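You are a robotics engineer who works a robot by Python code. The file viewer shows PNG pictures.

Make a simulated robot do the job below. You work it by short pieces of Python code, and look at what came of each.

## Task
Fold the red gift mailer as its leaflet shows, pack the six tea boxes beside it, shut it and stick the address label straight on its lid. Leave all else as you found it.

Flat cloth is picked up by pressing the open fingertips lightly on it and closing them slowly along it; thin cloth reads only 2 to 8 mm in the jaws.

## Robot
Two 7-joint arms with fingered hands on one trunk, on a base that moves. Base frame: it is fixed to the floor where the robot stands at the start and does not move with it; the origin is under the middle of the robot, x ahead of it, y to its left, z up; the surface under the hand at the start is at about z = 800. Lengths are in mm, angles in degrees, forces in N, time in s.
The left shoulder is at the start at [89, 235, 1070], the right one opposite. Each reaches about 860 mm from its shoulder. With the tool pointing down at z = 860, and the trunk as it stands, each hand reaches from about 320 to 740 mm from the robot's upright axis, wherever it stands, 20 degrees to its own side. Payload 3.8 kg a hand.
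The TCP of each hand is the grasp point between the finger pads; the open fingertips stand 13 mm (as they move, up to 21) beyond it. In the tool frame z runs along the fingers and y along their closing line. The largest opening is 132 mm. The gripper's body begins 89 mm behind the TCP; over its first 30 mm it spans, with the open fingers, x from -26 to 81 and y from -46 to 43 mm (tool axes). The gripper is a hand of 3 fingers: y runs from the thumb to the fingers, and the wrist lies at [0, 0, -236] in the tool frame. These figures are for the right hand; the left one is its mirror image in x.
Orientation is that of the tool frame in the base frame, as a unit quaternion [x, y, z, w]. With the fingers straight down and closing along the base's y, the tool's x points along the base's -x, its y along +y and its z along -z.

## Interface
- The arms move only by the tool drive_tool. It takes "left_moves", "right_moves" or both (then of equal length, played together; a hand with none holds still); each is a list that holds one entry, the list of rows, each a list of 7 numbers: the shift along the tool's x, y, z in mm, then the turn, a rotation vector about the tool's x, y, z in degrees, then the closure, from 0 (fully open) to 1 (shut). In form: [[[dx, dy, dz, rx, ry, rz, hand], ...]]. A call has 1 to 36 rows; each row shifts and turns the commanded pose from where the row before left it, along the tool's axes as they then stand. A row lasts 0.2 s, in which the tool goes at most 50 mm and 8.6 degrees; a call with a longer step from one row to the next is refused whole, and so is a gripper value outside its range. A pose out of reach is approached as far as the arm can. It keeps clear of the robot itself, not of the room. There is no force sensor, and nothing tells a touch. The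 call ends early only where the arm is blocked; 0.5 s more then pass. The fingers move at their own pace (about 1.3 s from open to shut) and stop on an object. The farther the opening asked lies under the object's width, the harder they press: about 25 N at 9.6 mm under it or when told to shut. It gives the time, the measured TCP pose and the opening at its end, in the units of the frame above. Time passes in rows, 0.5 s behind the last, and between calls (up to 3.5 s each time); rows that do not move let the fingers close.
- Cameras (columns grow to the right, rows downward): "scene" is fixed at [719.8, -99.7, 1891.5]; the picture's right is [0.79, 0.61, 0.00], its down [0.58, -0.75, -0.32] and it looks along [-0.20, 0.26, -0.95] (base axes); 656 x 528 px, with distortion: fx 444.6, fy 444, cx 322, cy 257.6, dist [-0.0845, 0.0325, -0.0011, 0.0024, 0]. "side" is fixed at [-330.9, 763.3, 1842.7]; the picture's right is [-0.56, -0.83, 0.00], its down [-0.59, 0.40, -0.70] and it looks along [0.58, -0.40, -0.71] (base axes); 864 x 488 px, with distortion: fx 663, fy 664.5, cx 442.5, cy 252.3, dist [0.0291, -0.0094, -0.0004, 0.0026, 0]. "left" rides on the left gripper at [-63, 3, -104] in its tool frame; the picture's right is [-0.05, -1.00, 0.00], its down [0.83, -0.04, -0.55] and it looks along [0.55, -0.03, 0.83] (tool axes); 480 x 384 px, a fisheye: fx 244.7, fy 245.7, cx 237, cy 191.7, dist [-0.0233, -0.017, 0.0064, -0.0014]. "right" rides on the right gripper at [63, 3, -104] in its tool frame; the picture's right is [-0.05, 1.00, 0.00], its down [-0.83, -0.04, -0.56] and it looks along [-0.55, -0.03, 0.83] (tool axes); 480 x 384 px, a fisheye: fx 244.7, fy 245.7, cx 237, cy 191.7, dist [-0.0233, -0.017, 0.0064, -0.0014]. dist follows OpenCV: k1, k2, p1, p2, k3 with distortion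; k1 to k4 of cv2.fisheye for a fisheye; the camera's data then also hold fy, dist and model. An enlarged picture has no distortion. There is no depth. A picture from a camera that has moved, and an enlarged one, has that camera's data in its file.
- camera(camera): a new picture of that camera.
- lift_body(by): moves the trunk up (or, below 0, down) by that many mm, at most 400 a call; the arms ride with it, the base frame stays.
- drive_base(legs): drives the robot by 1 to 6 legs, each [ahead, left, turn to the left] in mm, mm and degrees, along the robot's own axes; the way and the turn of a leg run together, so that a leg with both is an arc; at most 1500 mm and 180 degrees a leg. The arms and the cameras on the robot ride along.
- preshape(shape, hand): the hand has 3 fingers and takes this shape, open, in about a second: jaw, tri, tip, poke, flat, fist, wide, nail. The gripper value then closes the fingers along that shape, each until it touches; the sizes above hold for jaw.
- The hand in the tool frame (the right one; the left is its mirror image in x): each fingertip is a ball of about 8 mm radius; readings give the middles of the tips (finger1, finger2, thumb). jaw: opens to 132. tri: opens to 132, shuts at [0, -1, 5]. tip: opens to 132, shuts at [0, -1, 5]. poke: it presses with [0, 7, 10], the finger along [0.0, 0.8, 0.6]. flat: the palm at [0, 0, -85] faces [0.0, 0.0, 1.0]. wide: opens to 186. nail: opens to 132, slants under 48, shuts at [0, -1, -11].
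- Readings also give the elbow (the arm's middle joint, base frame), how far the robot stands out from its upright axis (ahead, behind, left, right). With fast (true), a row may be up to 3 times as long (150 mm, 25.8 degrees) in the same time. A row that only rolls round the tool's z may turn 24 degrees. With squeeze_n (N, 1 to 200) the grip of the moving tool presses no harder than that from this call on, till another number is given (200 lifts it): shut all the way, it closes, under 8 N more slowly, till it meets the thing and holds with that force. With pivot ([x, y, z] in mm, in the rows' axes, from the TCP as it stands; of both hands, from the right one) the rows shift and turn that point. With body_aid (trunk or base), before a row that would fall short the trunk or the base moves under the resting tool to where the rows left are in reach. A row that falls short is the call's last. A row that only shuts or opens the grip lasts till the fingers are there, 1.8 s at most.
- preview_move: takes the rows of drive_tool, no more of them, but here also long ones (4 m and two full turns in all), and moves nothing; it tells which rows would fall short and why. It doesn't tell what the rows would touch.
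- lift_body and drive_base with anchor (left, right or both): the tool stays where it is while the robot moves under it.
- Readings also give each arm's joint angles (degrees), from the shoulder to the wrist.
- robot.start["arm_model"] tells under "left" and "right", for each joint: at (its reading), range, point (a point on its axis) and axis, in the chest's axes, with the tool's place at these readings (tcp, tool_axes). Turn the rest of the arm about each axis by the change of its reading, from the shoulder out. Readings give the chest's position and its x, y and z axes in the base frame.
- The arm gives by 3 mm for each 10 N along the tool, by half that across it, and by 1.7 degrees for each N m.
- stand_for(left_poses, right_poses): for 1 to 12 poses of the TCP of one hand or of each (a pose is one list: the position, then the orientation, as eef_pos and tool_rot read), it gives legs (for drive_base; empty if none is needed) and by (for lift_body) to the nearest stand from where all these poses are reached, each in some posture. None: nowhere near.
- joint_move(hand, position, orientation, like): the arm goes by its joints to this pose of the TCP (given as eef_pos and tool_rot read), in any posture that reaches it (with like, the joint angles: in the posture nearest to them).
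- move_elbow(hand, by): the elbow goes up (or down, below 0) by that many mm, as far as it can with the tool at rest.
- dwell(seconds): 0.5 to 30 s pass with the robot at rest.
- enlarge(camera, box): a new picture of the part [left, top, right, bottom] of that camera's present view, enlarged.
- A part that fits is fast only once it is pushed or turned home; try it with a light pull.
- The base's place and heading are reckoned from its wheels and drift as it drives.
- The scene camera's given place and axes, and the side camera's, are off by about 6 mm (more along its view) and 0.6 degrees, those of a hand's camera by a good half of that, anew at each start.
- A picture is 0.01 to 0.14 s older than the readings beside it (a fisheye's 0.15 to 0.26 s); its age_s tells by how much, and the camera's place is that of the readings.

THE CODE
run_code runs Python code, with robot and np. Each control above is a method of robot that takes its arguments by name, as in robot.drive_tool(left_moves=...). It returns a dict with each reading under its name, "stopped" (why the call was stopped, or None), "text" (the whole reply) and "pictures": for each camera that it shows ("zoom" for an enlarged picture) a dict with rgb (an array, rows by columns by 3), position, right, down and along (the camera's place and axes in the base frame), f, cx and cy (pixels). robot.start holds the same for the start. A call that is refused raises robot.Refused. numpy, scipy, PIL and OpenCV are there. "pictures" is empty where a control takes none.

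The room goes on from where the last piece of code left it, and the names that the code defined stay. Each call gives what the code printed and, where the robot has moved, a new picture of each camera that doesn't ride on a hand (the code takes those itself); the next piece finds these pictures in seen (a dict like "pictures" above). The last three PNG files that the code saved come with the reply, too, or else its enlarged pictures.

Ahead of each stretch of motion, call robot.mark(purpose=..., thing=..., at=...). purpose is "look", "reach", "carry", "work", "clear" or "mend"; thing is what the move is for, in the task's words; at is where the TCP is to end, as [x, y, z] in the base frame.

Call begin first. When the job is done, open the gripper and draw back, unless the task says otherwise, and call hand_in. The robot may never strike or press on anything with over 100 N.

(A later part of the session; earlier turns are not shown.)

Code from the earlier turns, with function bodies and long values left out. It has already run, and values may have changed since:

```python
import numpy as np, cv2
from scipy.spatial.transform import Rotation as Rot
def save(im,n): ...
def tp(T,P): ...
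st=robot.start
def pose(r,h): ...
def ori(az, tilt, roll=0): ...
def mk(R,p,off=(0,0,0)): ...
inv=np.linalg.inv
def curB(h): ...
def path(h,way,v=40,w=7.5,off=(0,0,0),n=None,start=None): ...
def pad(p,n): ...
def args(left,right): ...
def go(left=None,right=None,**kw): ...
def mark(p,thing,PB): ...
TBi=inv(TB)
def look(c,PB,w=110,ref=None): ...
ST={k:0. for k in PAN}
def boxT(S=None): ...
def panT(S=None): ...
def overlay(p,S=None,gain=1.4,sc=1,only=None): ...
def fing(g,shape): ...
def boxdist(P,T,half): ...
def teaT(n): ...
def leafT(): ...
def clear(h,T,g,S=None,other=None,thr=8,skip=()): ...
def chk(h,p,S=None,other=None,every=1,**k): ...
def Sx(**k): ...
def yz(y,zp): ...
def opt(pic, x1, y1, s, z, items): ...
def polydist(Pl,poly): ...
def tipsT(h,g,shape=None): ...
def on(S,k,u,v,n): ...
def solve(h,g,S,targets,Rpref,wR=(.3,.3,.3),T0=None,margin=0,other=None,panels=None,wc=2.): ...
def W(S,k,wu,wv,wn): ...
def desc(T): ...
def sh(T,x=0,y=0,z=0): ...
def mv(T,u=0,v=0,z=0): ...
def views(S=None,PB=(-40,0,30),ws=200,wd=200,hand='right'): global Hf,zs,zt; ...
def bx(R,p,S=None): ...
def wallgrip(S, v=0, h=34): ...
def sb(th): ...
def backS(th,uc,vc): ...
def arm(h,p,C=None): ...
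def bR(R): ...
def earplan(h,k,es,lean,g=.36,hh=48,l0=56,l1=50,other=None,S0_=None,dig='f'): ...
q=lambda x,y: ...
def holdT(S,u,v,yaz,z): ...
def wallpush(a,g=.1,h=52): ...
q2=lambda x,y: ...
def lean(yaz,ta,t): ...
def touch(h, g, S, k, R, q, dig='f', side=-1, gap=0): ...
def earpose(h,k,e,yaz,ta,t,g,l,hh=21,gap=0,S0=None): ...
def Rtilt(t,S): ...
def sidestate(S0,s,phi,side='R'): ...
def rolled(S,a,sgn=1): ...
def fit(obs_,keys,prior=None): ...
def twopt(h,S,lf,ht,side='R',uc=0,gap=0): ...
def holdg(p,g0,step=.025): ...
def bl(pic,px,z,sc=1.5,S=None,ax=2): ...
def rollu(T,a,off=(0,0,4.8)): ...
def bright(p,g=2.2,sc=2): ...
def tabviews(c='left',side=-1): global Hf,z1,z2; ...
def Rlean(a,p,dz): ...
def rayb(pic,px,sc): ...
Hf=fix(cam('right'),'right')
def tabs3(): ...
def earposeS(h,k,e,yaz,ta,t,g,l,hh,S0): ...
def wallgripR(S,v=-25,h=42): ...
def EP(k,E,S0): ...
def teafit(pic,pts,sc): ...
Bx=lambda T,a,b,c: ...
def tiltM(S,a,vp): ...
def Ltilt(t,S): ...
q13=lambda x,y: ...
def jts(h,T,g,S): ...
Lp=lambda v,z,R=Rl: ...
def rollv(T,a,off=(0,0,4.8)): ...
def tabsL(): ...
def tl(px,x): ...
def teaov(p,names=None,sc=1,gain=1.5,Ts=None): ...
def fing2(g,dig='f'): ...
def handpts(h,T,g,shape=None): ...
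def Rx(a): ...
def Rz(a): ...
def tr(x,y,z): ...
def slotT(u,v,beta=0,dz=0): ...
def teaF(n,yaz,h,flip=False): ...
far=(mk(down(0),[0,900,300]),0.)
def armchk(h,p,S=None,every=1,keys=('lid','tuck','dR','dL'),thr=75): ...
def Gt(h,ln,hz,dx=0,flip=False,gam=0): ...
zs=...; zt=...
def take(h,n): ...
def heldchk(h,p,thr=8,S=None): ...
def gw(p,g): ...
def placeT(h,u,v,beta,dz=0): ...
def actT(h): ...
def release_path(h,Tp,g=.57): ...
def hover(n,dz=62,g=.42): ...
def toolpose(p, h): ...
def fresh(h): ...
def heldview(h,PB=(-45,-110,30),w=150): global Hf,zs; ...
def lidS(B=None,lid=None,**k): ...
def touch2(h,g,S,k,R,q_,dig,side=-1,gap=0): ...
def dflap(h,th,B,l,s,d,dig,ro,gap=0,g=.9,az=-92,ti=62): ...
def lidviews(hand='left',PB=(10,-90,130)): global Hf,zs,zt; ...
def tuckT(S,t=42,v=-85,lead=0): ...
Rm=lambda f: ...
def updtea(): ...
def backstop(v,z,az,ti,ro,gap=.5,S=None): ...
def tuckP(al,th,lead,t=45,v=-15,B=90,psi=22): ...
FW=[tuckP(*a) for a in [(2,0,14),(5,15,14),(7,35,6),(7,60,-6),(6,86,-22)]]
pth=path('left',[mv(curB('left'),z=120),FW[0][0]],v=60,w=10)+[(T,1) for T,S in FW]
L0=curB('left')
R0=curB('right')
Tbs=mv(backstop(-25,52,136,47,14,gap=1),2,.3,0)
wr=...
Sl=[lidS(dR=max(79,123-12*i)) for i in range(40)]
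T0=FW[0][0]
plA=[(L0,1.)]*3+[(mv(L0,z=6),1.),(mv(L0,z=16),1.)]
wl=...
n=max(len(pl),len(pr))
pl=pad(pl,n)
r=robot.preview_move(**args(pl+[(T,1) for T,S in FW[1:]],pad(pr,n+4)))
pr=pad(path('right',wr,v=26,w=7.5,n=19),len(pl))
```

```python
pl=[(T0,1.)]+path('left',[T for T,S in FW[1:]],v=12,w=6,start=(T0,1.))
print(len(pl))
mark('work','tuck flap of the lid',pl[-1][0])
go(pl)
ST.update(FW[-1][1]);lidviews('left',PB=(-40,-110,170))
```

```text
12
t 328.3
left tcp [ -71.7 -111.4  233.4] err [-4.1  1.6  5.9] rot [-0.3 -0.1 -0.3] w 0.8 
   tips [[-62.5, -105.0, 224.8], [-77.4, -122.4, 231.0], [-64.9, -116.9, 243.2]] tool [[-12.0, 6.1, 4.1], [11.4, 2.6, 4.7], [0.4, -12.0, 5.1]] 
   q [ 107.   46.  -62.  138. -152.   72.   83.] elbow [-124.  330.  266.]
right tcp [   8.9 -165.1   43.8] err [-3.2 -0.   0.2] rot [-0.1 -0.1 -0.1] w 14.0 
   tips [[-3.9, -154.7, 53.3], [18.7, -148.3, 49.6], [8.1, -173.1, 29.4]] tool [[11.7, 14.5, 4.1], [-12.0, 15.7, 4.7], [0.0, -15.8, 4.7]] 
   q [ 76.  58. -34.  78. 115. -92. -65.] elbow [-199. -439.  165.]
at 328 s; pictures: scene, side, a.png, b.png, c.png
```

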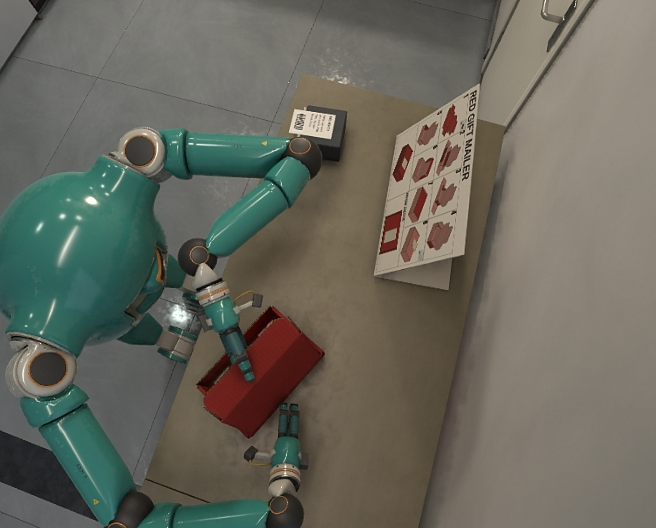

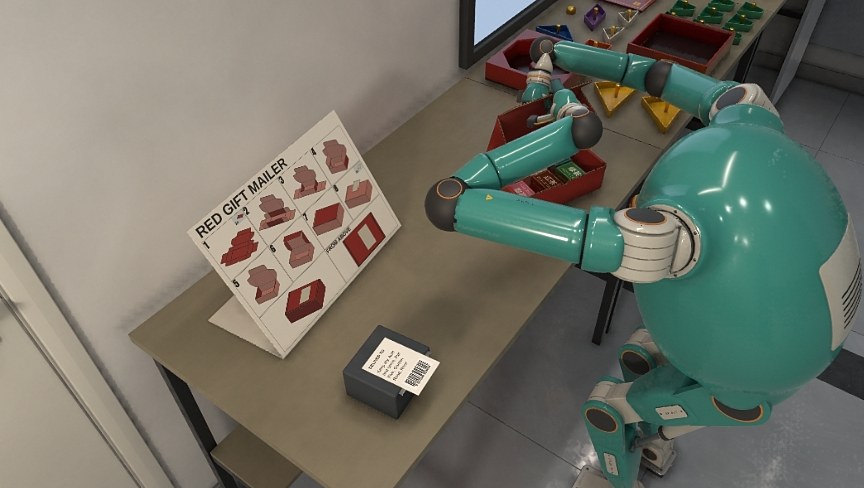

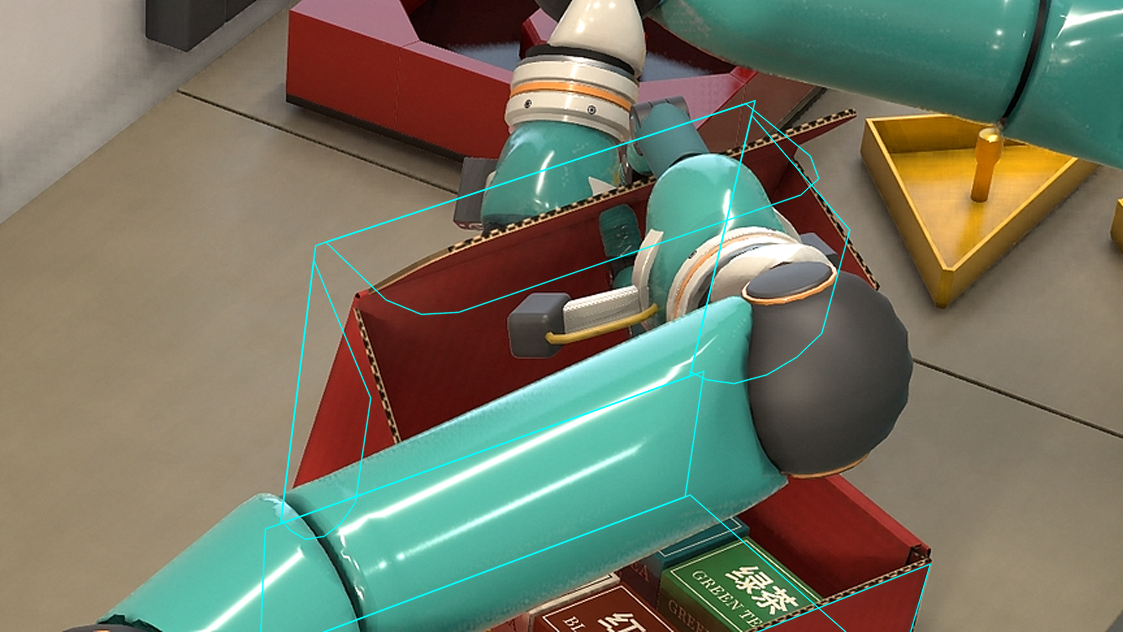

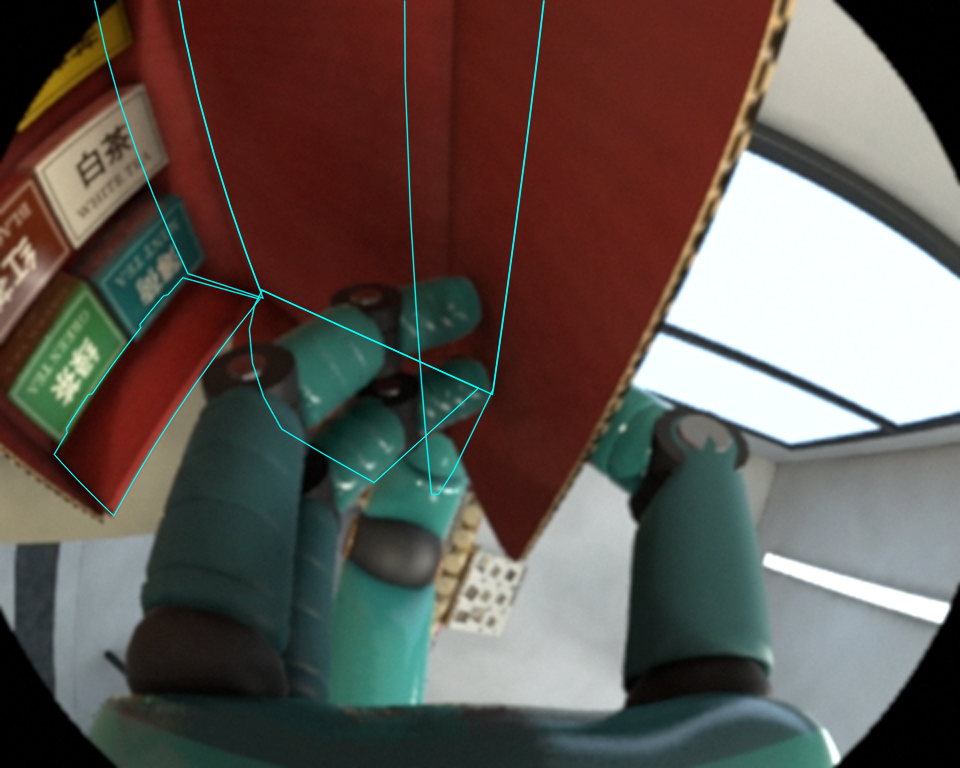

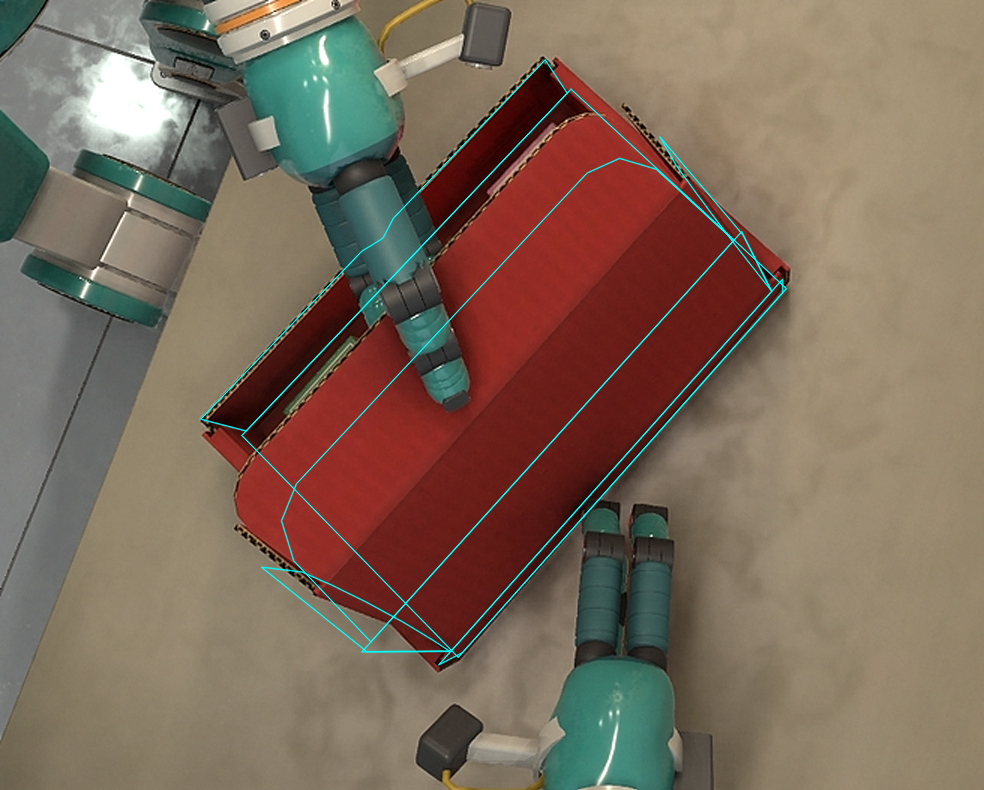

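```python
ST.update(lid=17,tuck=35)
ob=[(zt,'lid',(306.6,112.2,-1.1),q(685,182)),(zt,'lid',(306.6,-112.2,-1.1),q(317,596)),(zt,'tuck',(373,86,-1.1),q(573,118)),(zt,'tuck',(373,-86,-1.1),q(240,472)),(zt,'dL',(277,175.5,-1.1),q(623,105)),(zt,'dR',(277,-175.5,-1.1),q(236,526)),
(zs,'lid',(306.6,112.2,-1.1),q13(358,294)),(zs,'tuck',(367,-100,-1.1),q13(855,114)),(zs,'dR',(277,-175.5,-1.1),q13(878,286)),(zs,'tuck',(373,86,-1.1),q13(448,248))]
fit(ob,['lid','tuck','dL','dR','B'])
Tk=inv(panT()['tuck'])@TBi@pose(st,'left')
for p_ in st['left_fingertips']: print((tp(Tk,p_)-[306.6,0,0]).round(1))
print('hand axes in tuck frame z',Tk[:3,2].round(2),'y',Tk[:3,1].round(2))
print(boxT()[:3,:3].T@(TBi@pose(st,'left')-curB('left'))[:3,3])
save(overlay(zt,ST,sc=1.5,only=['lid','tuck','dL','dR','B','F','floor']),'c');save(overlay(Hf,ST,sc=2,only=['lid','tuck','dL','dR','B']),'b')
z1=look('right',on(ST,'dR',175,-140,0),160);save(bright(z1,1.8,1.8),'a')
```

```text
{'lid': 16.2, 'tuck': 28.8, 'dL': 82.4, 'dR': 80.2, 'B': 91.1} res [ 2.6  1.8 -2.3  0.3 -8.9 10.2  5.1 -5.4  1.6  1.9 -0.8  0.5 -1.7 -0.3 -1.1 -0.9 -0.6  1.5 15.8 -6.1]
[14.7 -3.9  8.6]
[ 23.8 -25.7   8.8]
[ 25.6 -15.7  -6.4]
hand axes in tuck frame z [-0.8 -0.4 -0.4] y [-0.4 -0.   0.9]
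[-4.4 -0.1  5.9]
at 328 s; pictures: c.png, b.png, a.png
```

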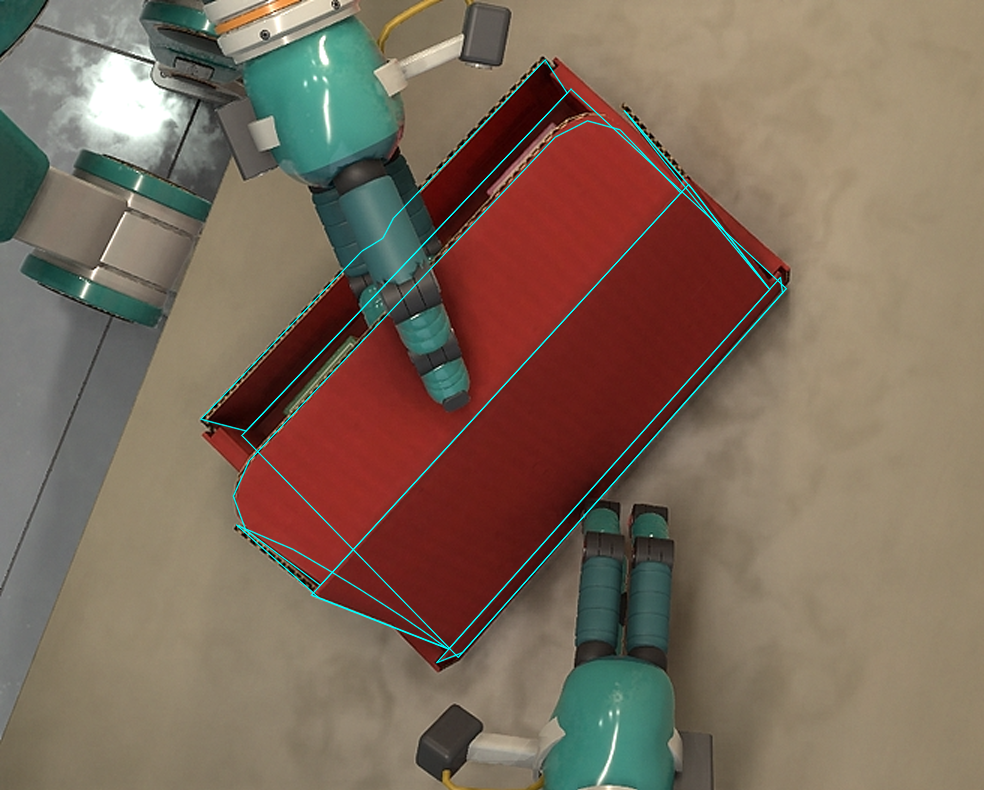

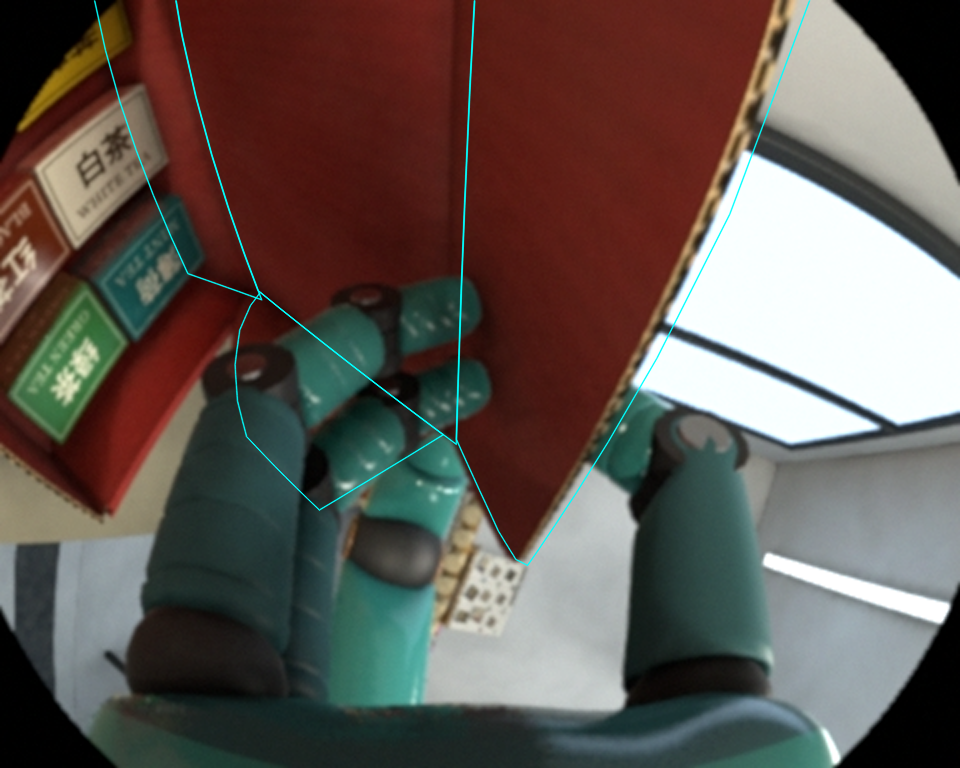

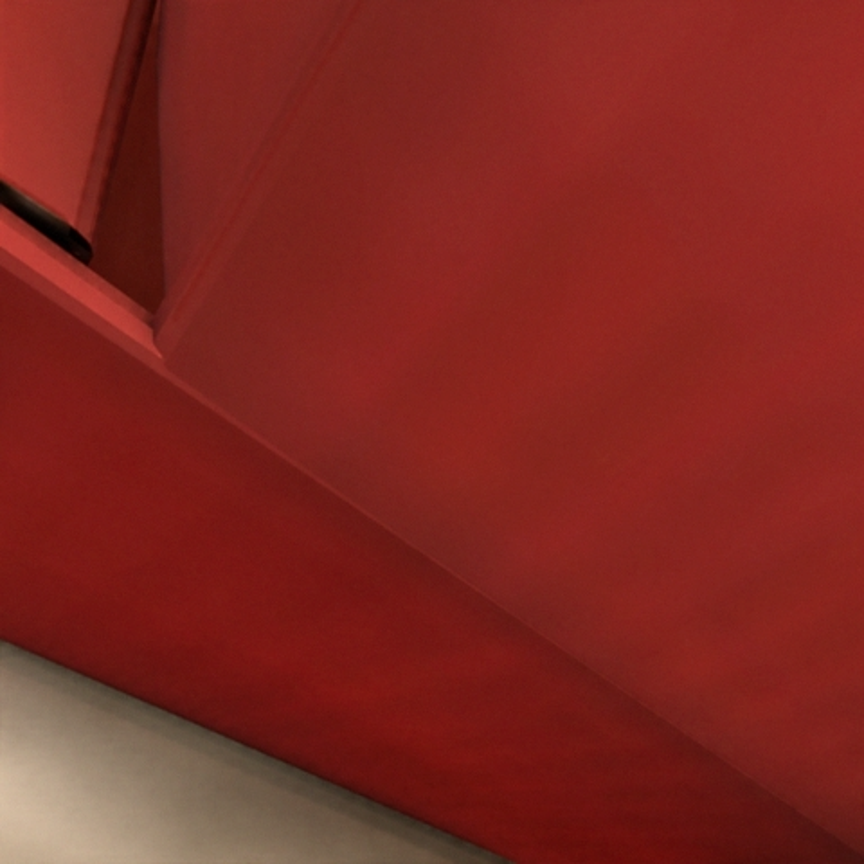

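```python
Tn=TBi@pose(st,'left')
Ta,Sa=tuckP(11,22,25,t=27);Tb,Sb2=tuckP(5,13,22,t=54)
pl=[(Tn,1.),(mv(Tn,0,0,1),.93)]+path('left',[(Ta,.86),(Tb,.84)],v=13,w=6,start=(mv(Tn,0,0,1),.93))
print(len(pl));print(desc(Ta),desc(Tb))
mark('mend','grip on the tuck flap',Tb)
go(pl)
ST.update(Sb2);lidviews('left',PB=(-30,-110,190))
```

```text
9
tcp [ -51. -120.  250.] tilt 61 toward -49 yaz 156 tcp [ -37. -126.  282.] tilt 45 toward -56 yaz 156
t 331.2
left tcp [ -36.8 -126.7  281.6] err [ 0.4 -0.4 -0.3] rot [0.1 0.5 0.1] w 20.2 
   tips [[-40.4, -114.9, 263.0], [-54.6, -132.7, 270.7], [-20.9, -133.9, 291.5]] tool [[-12.2, 18.0, 5.1], [11.8, 17.7, 4.3], [-1.1, -19.8, 3.3]] 
   q [ 123.   43.  -54.  108. -100.   74.   65.] elbow [-117.  292.  346.]
right tcp [   9.2 -165.7   44. ] err [-2.9 -0.6  0.4] rot [-0.1 -0.1 -0.1] w 14.0 
   tips [[-3.6, -155.2, 53.5], [19.0, -148.8, 49.8], [8.4, -173.6, 29.6]] tool [[11.7, 14.5, 4.1], [-12.0, 15.7, 4.7], [0.0, -15.8, 4.7]] 
   q [ 76.  58. -34.  78. 115. -92. -65.] elbow [-200. -440.  165.]
at 331 s; pictures: scene, side, a.png, b.png, c.png
```

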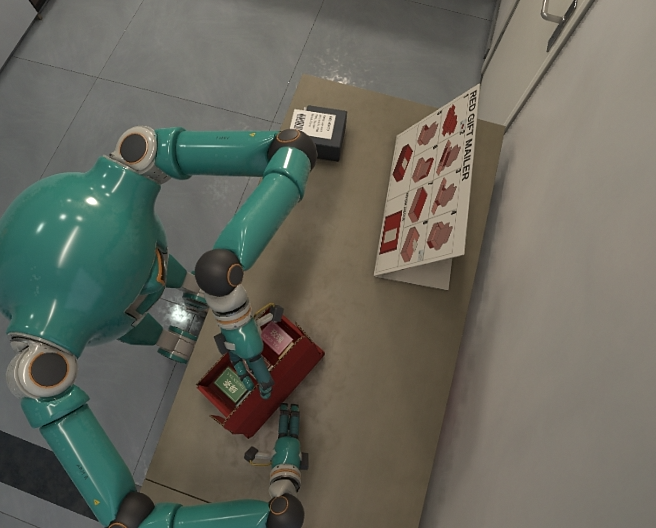

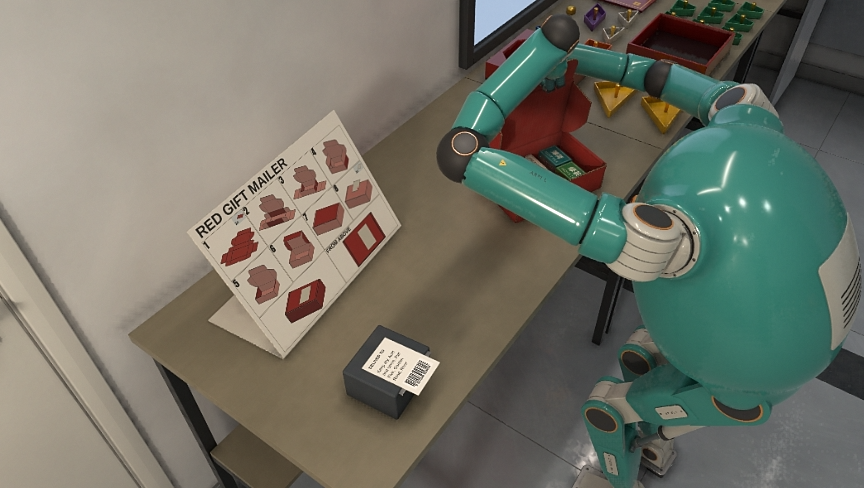

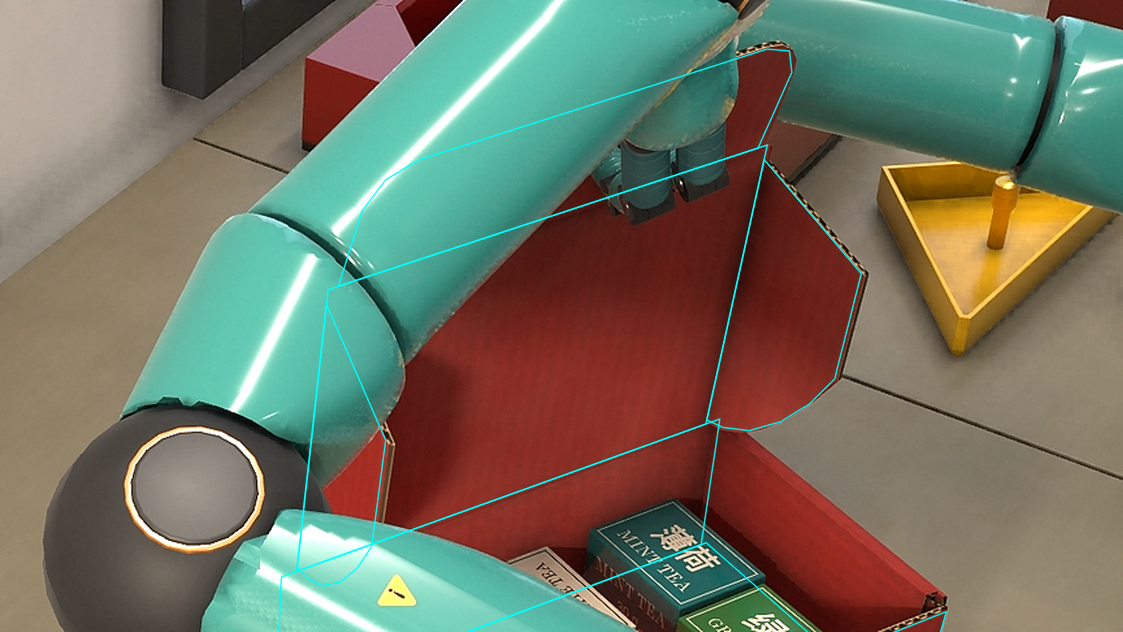

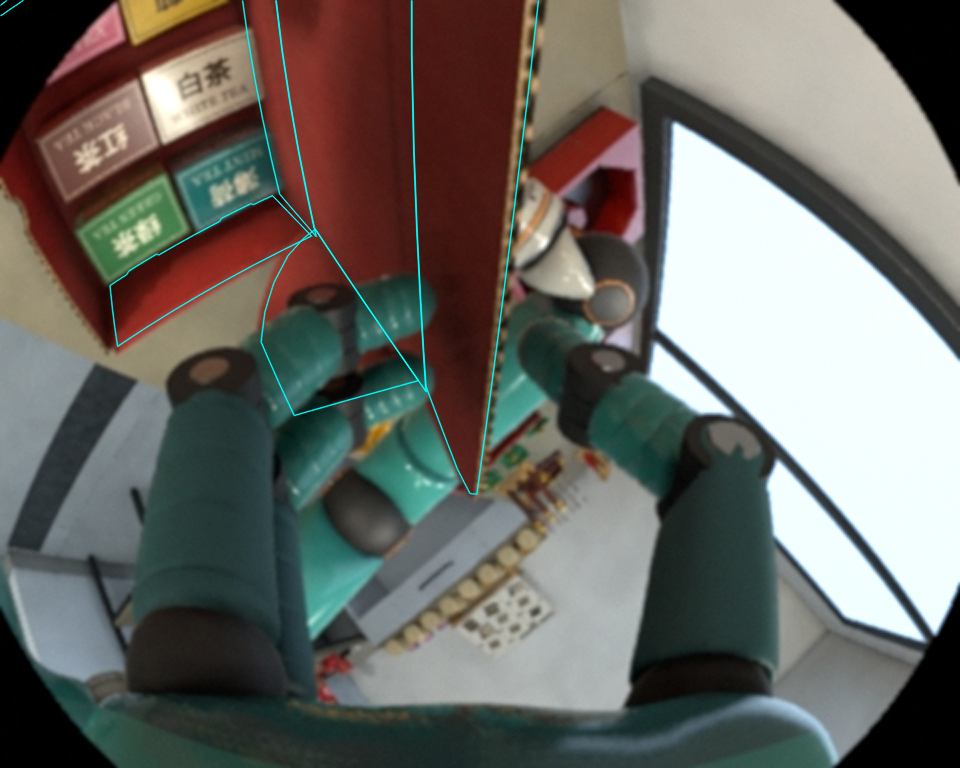

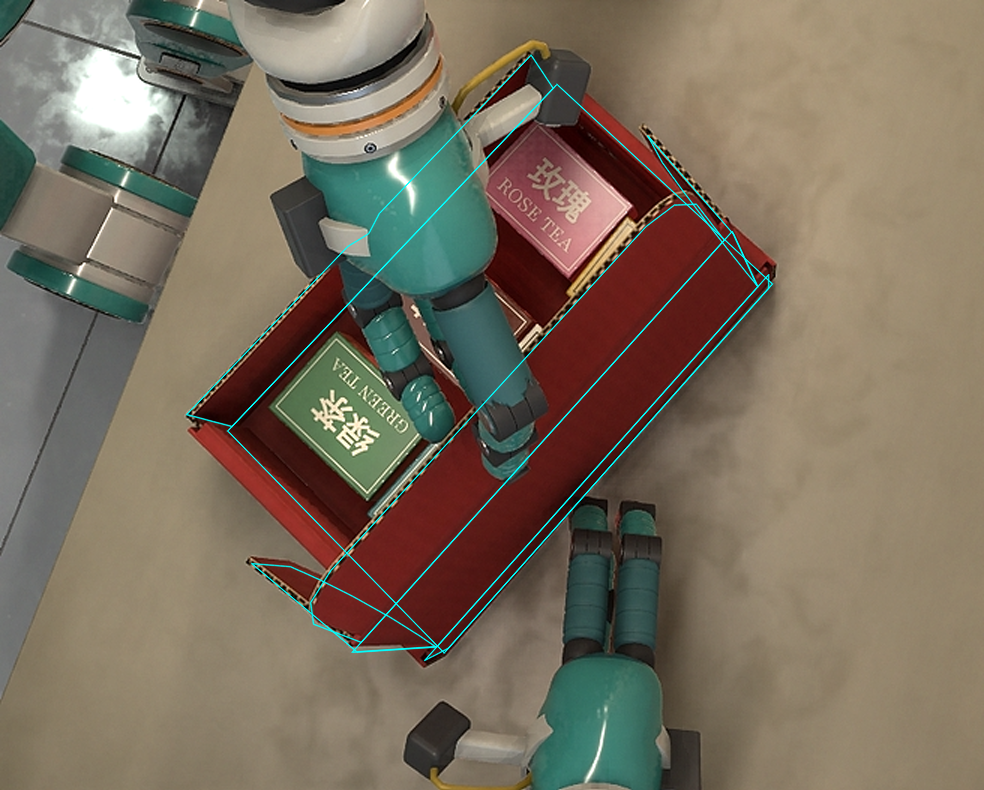

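```python
FW2=[tuckP(*a,t=54) for a in [(9,22,20),(10,36,12),(9,60,-3)]]
pl=[(Tb,1.)]+path('left',[T for T,S in FW2],v=10,w=5,start=(Tb,1.))
print(len(pl))
mark('work','tuck flap of the lid',pl[-1][0])
go(pl)
ST.update(FW2[-1][1]);lidviews('left',PB=(-40,-110,170))
```

```text
9
t 334.1
left tcp [ -79.4 -108.3  251.2] err [ 0.1 -0.4  3.6] rot [-0.5 -0.4 -0.1] w 1.5 
   tips [[-71.3, -100.9, 242.0], [-86.4, -119.1, 247.4], [-72.5, -113.2, 259.0]] tool [[-12.2, 6.6, 3.4], [12.0, 4.4, 4.4], [0.0, -10.4, 4.8]] 
   q [ 113.   48.  -61.  138. -142.   73.   85.] elbow [-123.  335.  298.]
right tcp [   9.  -165.6   44.7] err [-3.1 -0.5  1.1] rot [-0.1 -0.1 -0.1] w 14.0 
   tips [[-3.7, -155.2, 54.2], [18.8, -148.8, 50.5], [8.2, -173.6, 30.3]] tool [[11.7, 14.5, 4.1], [-12.0, 15.7, 4.7], [0.0, -15.8, 4.7]] 
   q [ 77.  58. -35.  78. 116. -92. -65.] elbow [-197. -440.  166.]
at 334 s; pictures: scene, side, a.png, b.png, c.png
```

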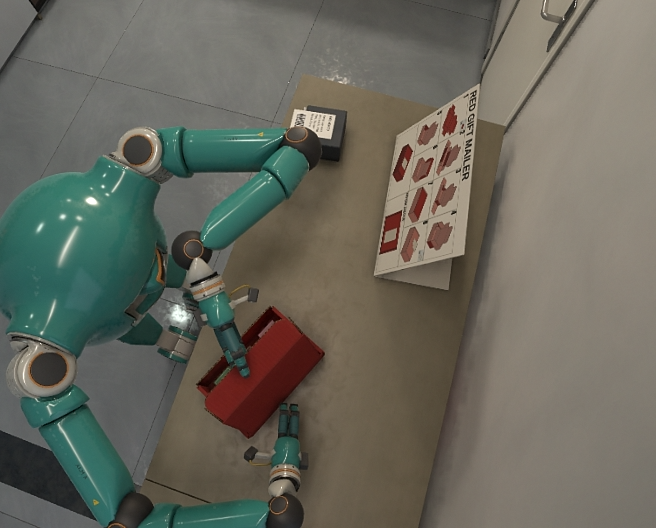

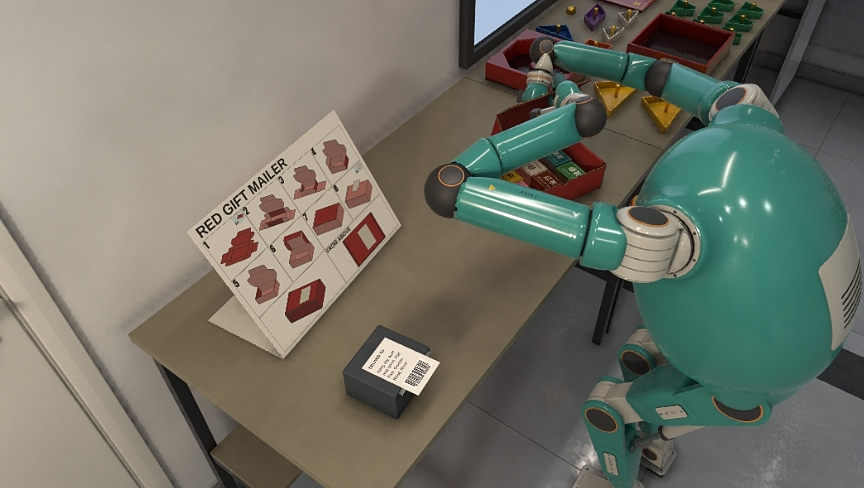

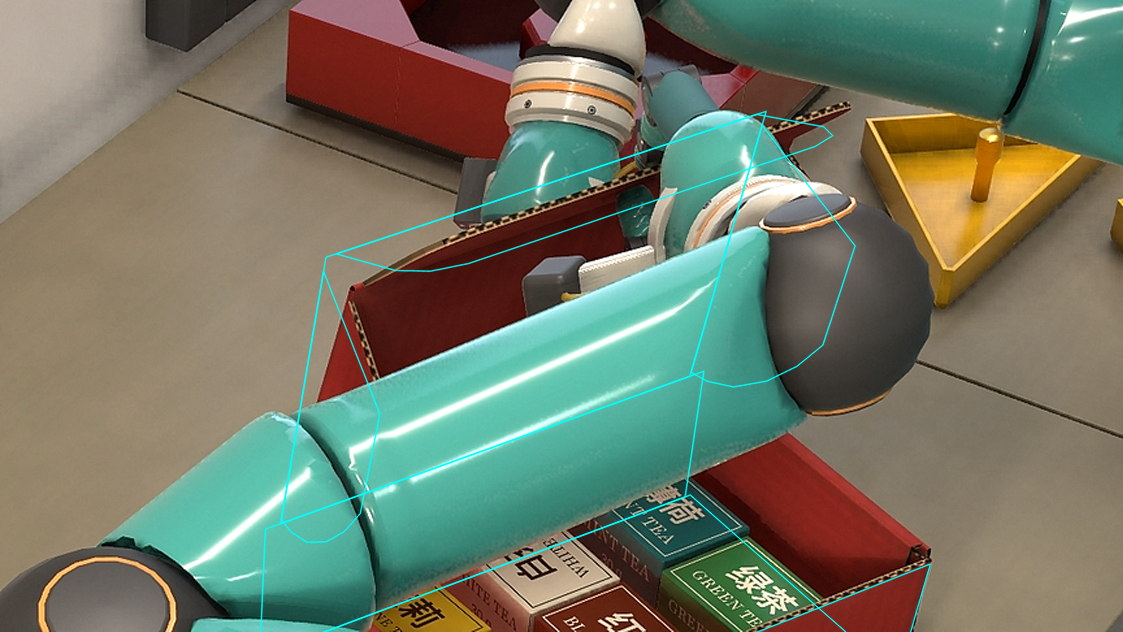

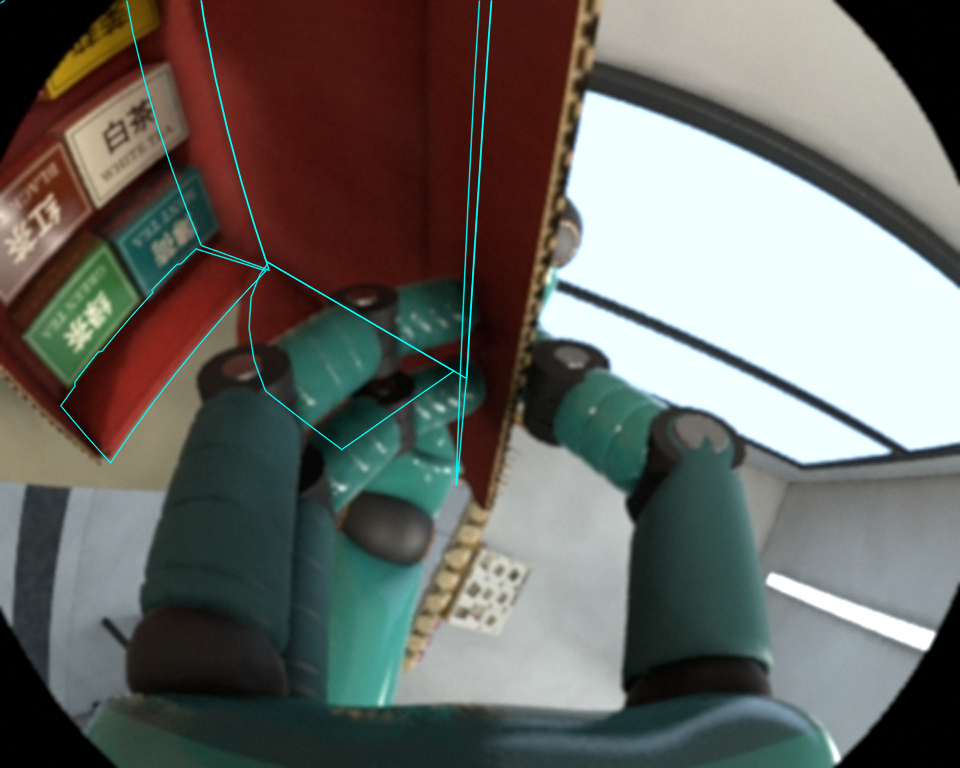

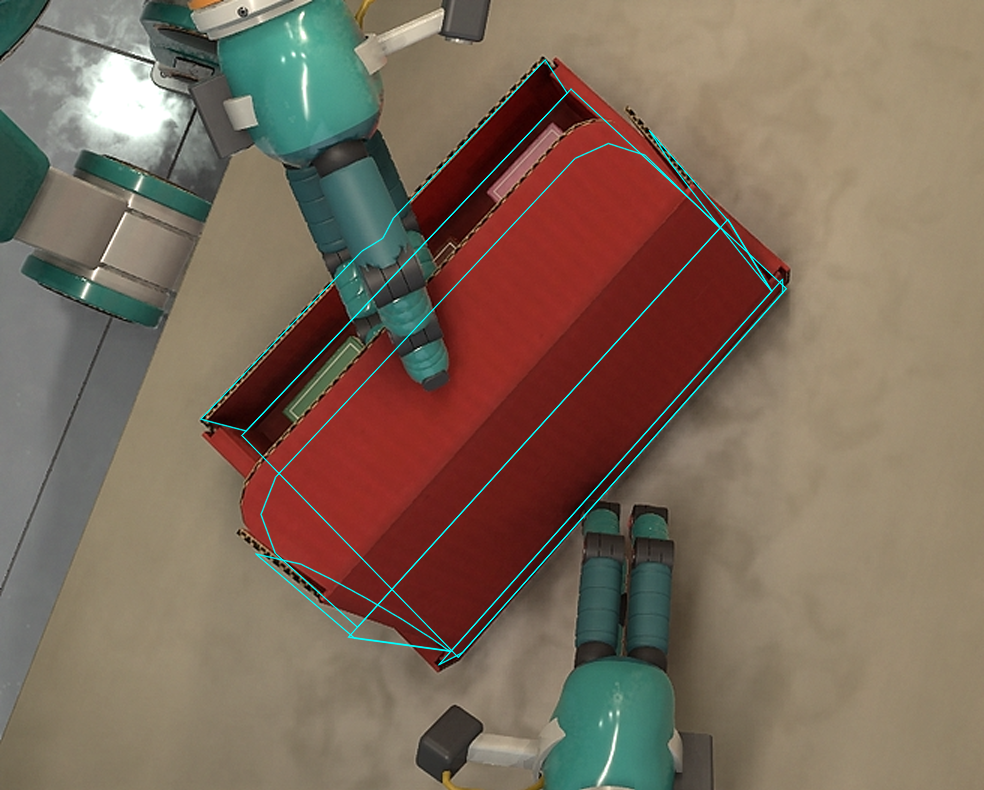

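```python
def sockP(al,th,lam,gap=0,v=-12,B=90,psi=-1):
    S=lidS(B,al-(B-90),tuck=th);Tk=panT(S)['tuck'];vv=boxT(S)[:3,1]
    R=yz(Tk[:3,2],-Tk[:3,0]*np.cos(np.radians(psi))-vv*np.sin(np.radians(psi)));R=Rot.from_rotvec(vv*np.radians(lam)).as_matrix()@R
    return mk(R,tp(Tk,[373,v,-1.1]),[0,-7,-86-gap*-1]),S
SW=[sockP(6.5,17,4,gap=22),sockP(6.5,17,5)]+[sockP(*a) for a in [(8,30,10),(8,50,18),(7,70,25),(6,93,31)]]
Tn=TBi@pose(st,'left');Tm_,_=tuckP(8,20,10,t=40,psi=12)
way=[(mv(Tn,0,0,1),.9),(Tm_,.5),(SW[0][0],.15),(SW[1][0],.08)]
pl=[(Tn,1.)]+path('left',way,v=20,w=6.5,start=(Tn,1.));print(len(pl))
pth=pl+[(T,.08) for T,S in SW[2:]]
for a,(T,S) in zip(arm('left',pth)[-5:],SW[1:]): print(desc(T),a[0],a[1],a[2],'wr',tp(T,[0,0,-236]).round(),clear('left',T,.08,S,thr=14))
Sr=lidS(90,6.5,tuck=17)
chk('left',pl,Sr,thr=5)
r=robot.preview_move(**args(pl+path('left',[T for T,S in SW[2:]],start=pl[-1]),None));print(r['text'][:100])
```

```text
13
tcp [ -27. -128.  204.] tilt 19 toward -20 yaz 156 [131.  26. -65.  85. -94.  95.  65.] [-122.  189.  361.] 0.0 wr [ -97. -102.  428.] {'tuck:thp': 12.5, 'tuck:palm': -1.2, 'tuck:wrist': 13.4, 'tuck:cam': 10.6}
tcp [ -32. -126.  200.] tilt 28 toward -21 yaz 156 [ 129.   29.  -66.   97. -102.   92.   73.] [-119.  209.  357.] 0.0 wr [-135.  -85.  408.] {'tuck:thp': 12.1, 'tuck:palm': -1.2, 'tuck:wrist': 13.5, 'tuck:cam': 10.7}
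tcp [ -32. -126.  192.] tilt 40 toward -22 yaz 156 [ 127.   32.  -69.  109. -116.   89.   82.] [-116.  224.  347.] 0.0 wr [-172.  -69.  373.] {'tuck:thp': 11.2, 'tuck:palm': -1.1, 'tuck:wrist': 13.3, 'tuck:cam': 10.9}
tcp [ -25. -129.  184.] tilt 52 toward -22 yaz 156 [ 125.   32.  -73.  117. -132.   89.   90.] [-113.  229.  332.] 0.0 wr [-197.  -58.  329.] {'tuck:thp': 9.9, 'tuck:palm': -1.2, 'tuck:wrist': 13.2, 'tuck:cam': 10.8}
tcp [ -11. -135.  179.] tilt 68 toward -23 yaz 156 [ 121.   31.  -81.  121. -155.   90.   98.] [-110.  227.  307.] 0.0 wr [-213.  -51.  267.] {'lid:f1tip': 14.0, 'lid:f2tip': 13.6, 'tuck:thm': 12.7, 'tuck:thp': 8.6, 'tuck:palm': -1.4, 'tuck:wrist': 13.1, 'tuck:cam': 10.7}
3 {'tuck:thtip': -0.0, 'tuck:thd': 1.1}
4 {'tuck:thtip': -4.9, 'tuck:thd': -6.4, 'tuck:thm': 3.2}
12 {'tuck:palm': -1.2}
every row is in reach
left fingertips at the last pose, as now bent (base frame): [[652.0, -135.0, 9
at 334 s; pictures: scene, side
```

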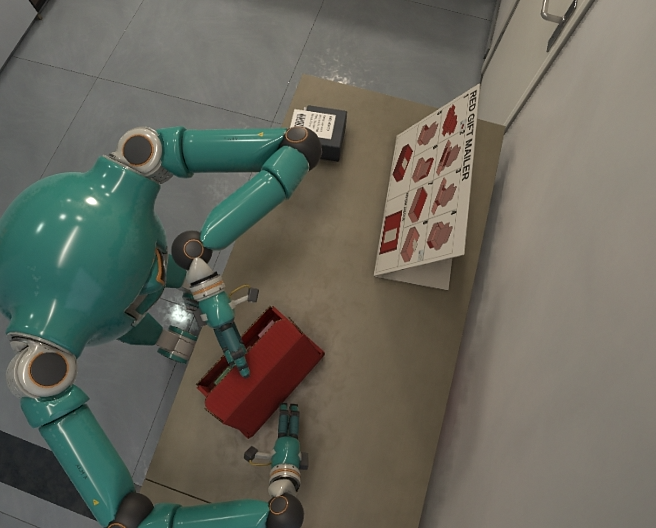

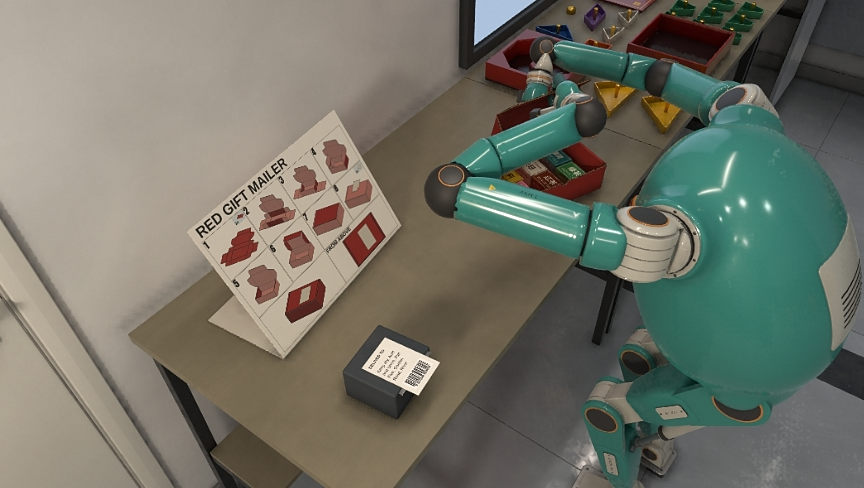

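```python
def sockP(al,th,lam,gap=0,v=-12,B=90,psi=-1,y=-13):
    S=lidS(B,al-(B-90),tuck=th);Tk=panT(S)['tuck'];vv=boxT(S)[:3,1]
    R=yz(Tk[:3,2],-Tk[:3,0]*np.cos(np.radians(psi))-vv*np.sin(np.radians(psi)));R=Rot.from_rotvec(vv*np.radians(lam)).as_matrix()@R
    return mk(R,tp(Tk,[373,v,-1.1]),[0,y,-86+gap]),S
way=[(mv(Tn,0,0,1),.9),(Tm_,.5),(sockP(6.5,17,4,gap=24,y=-6)[0],.15),(sockP(6.5,17,5,gap=2,y=-9)[0],.08)]
pl=[(Tn,1.)]+path('left',way,v=20,w=6.5,start=(Tn,1.))
mark('mend','grip on the tuck flap',pl[-1][0])
go(pl)
ST.update(Sr);lidviews('left',PB=(-40,-110,220))
```

```text
t 337.6
left tcp [ -29.  -127.6  204.1] err [ 0.4 -0.8 -1.5] rot [-0.   0.2  0.2] w 115.1 
   tips [[-82.4, -92.4, 177.9], [-91.8, -114.0, 178.0], [31.8, -153.9, 222.1]] tool [[-11.1, 68.0, 5.2], [12.5, 68.1, 4.7], [0.1, -68.5, 3.8]] 
   q [131.  26. -67.  86. -93.  94.  66.] elbow [-123.  191.  366.]
right tcp [   9.7 -165.4   44.3] err [-2.5 -0.3  0.7] rot [-0.1 -0.1 -0.1] w 14.0 
   tips [[-3.1, -154.9, 53.8], [19.4, -148.6, 50.1], [8.8, -173.4, 29.9]] tool [[11.7, 14.5, 4.1], [-12.0, 15.7, 4.7], [0.0, -15.8, 4.7]] 
   q [ 76.  58. -36.  78. 116. -92. -66.] elbow [-199. -440.  168.]
at 338 s; pictures: scene, side, a.png, b.png, c.png
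```

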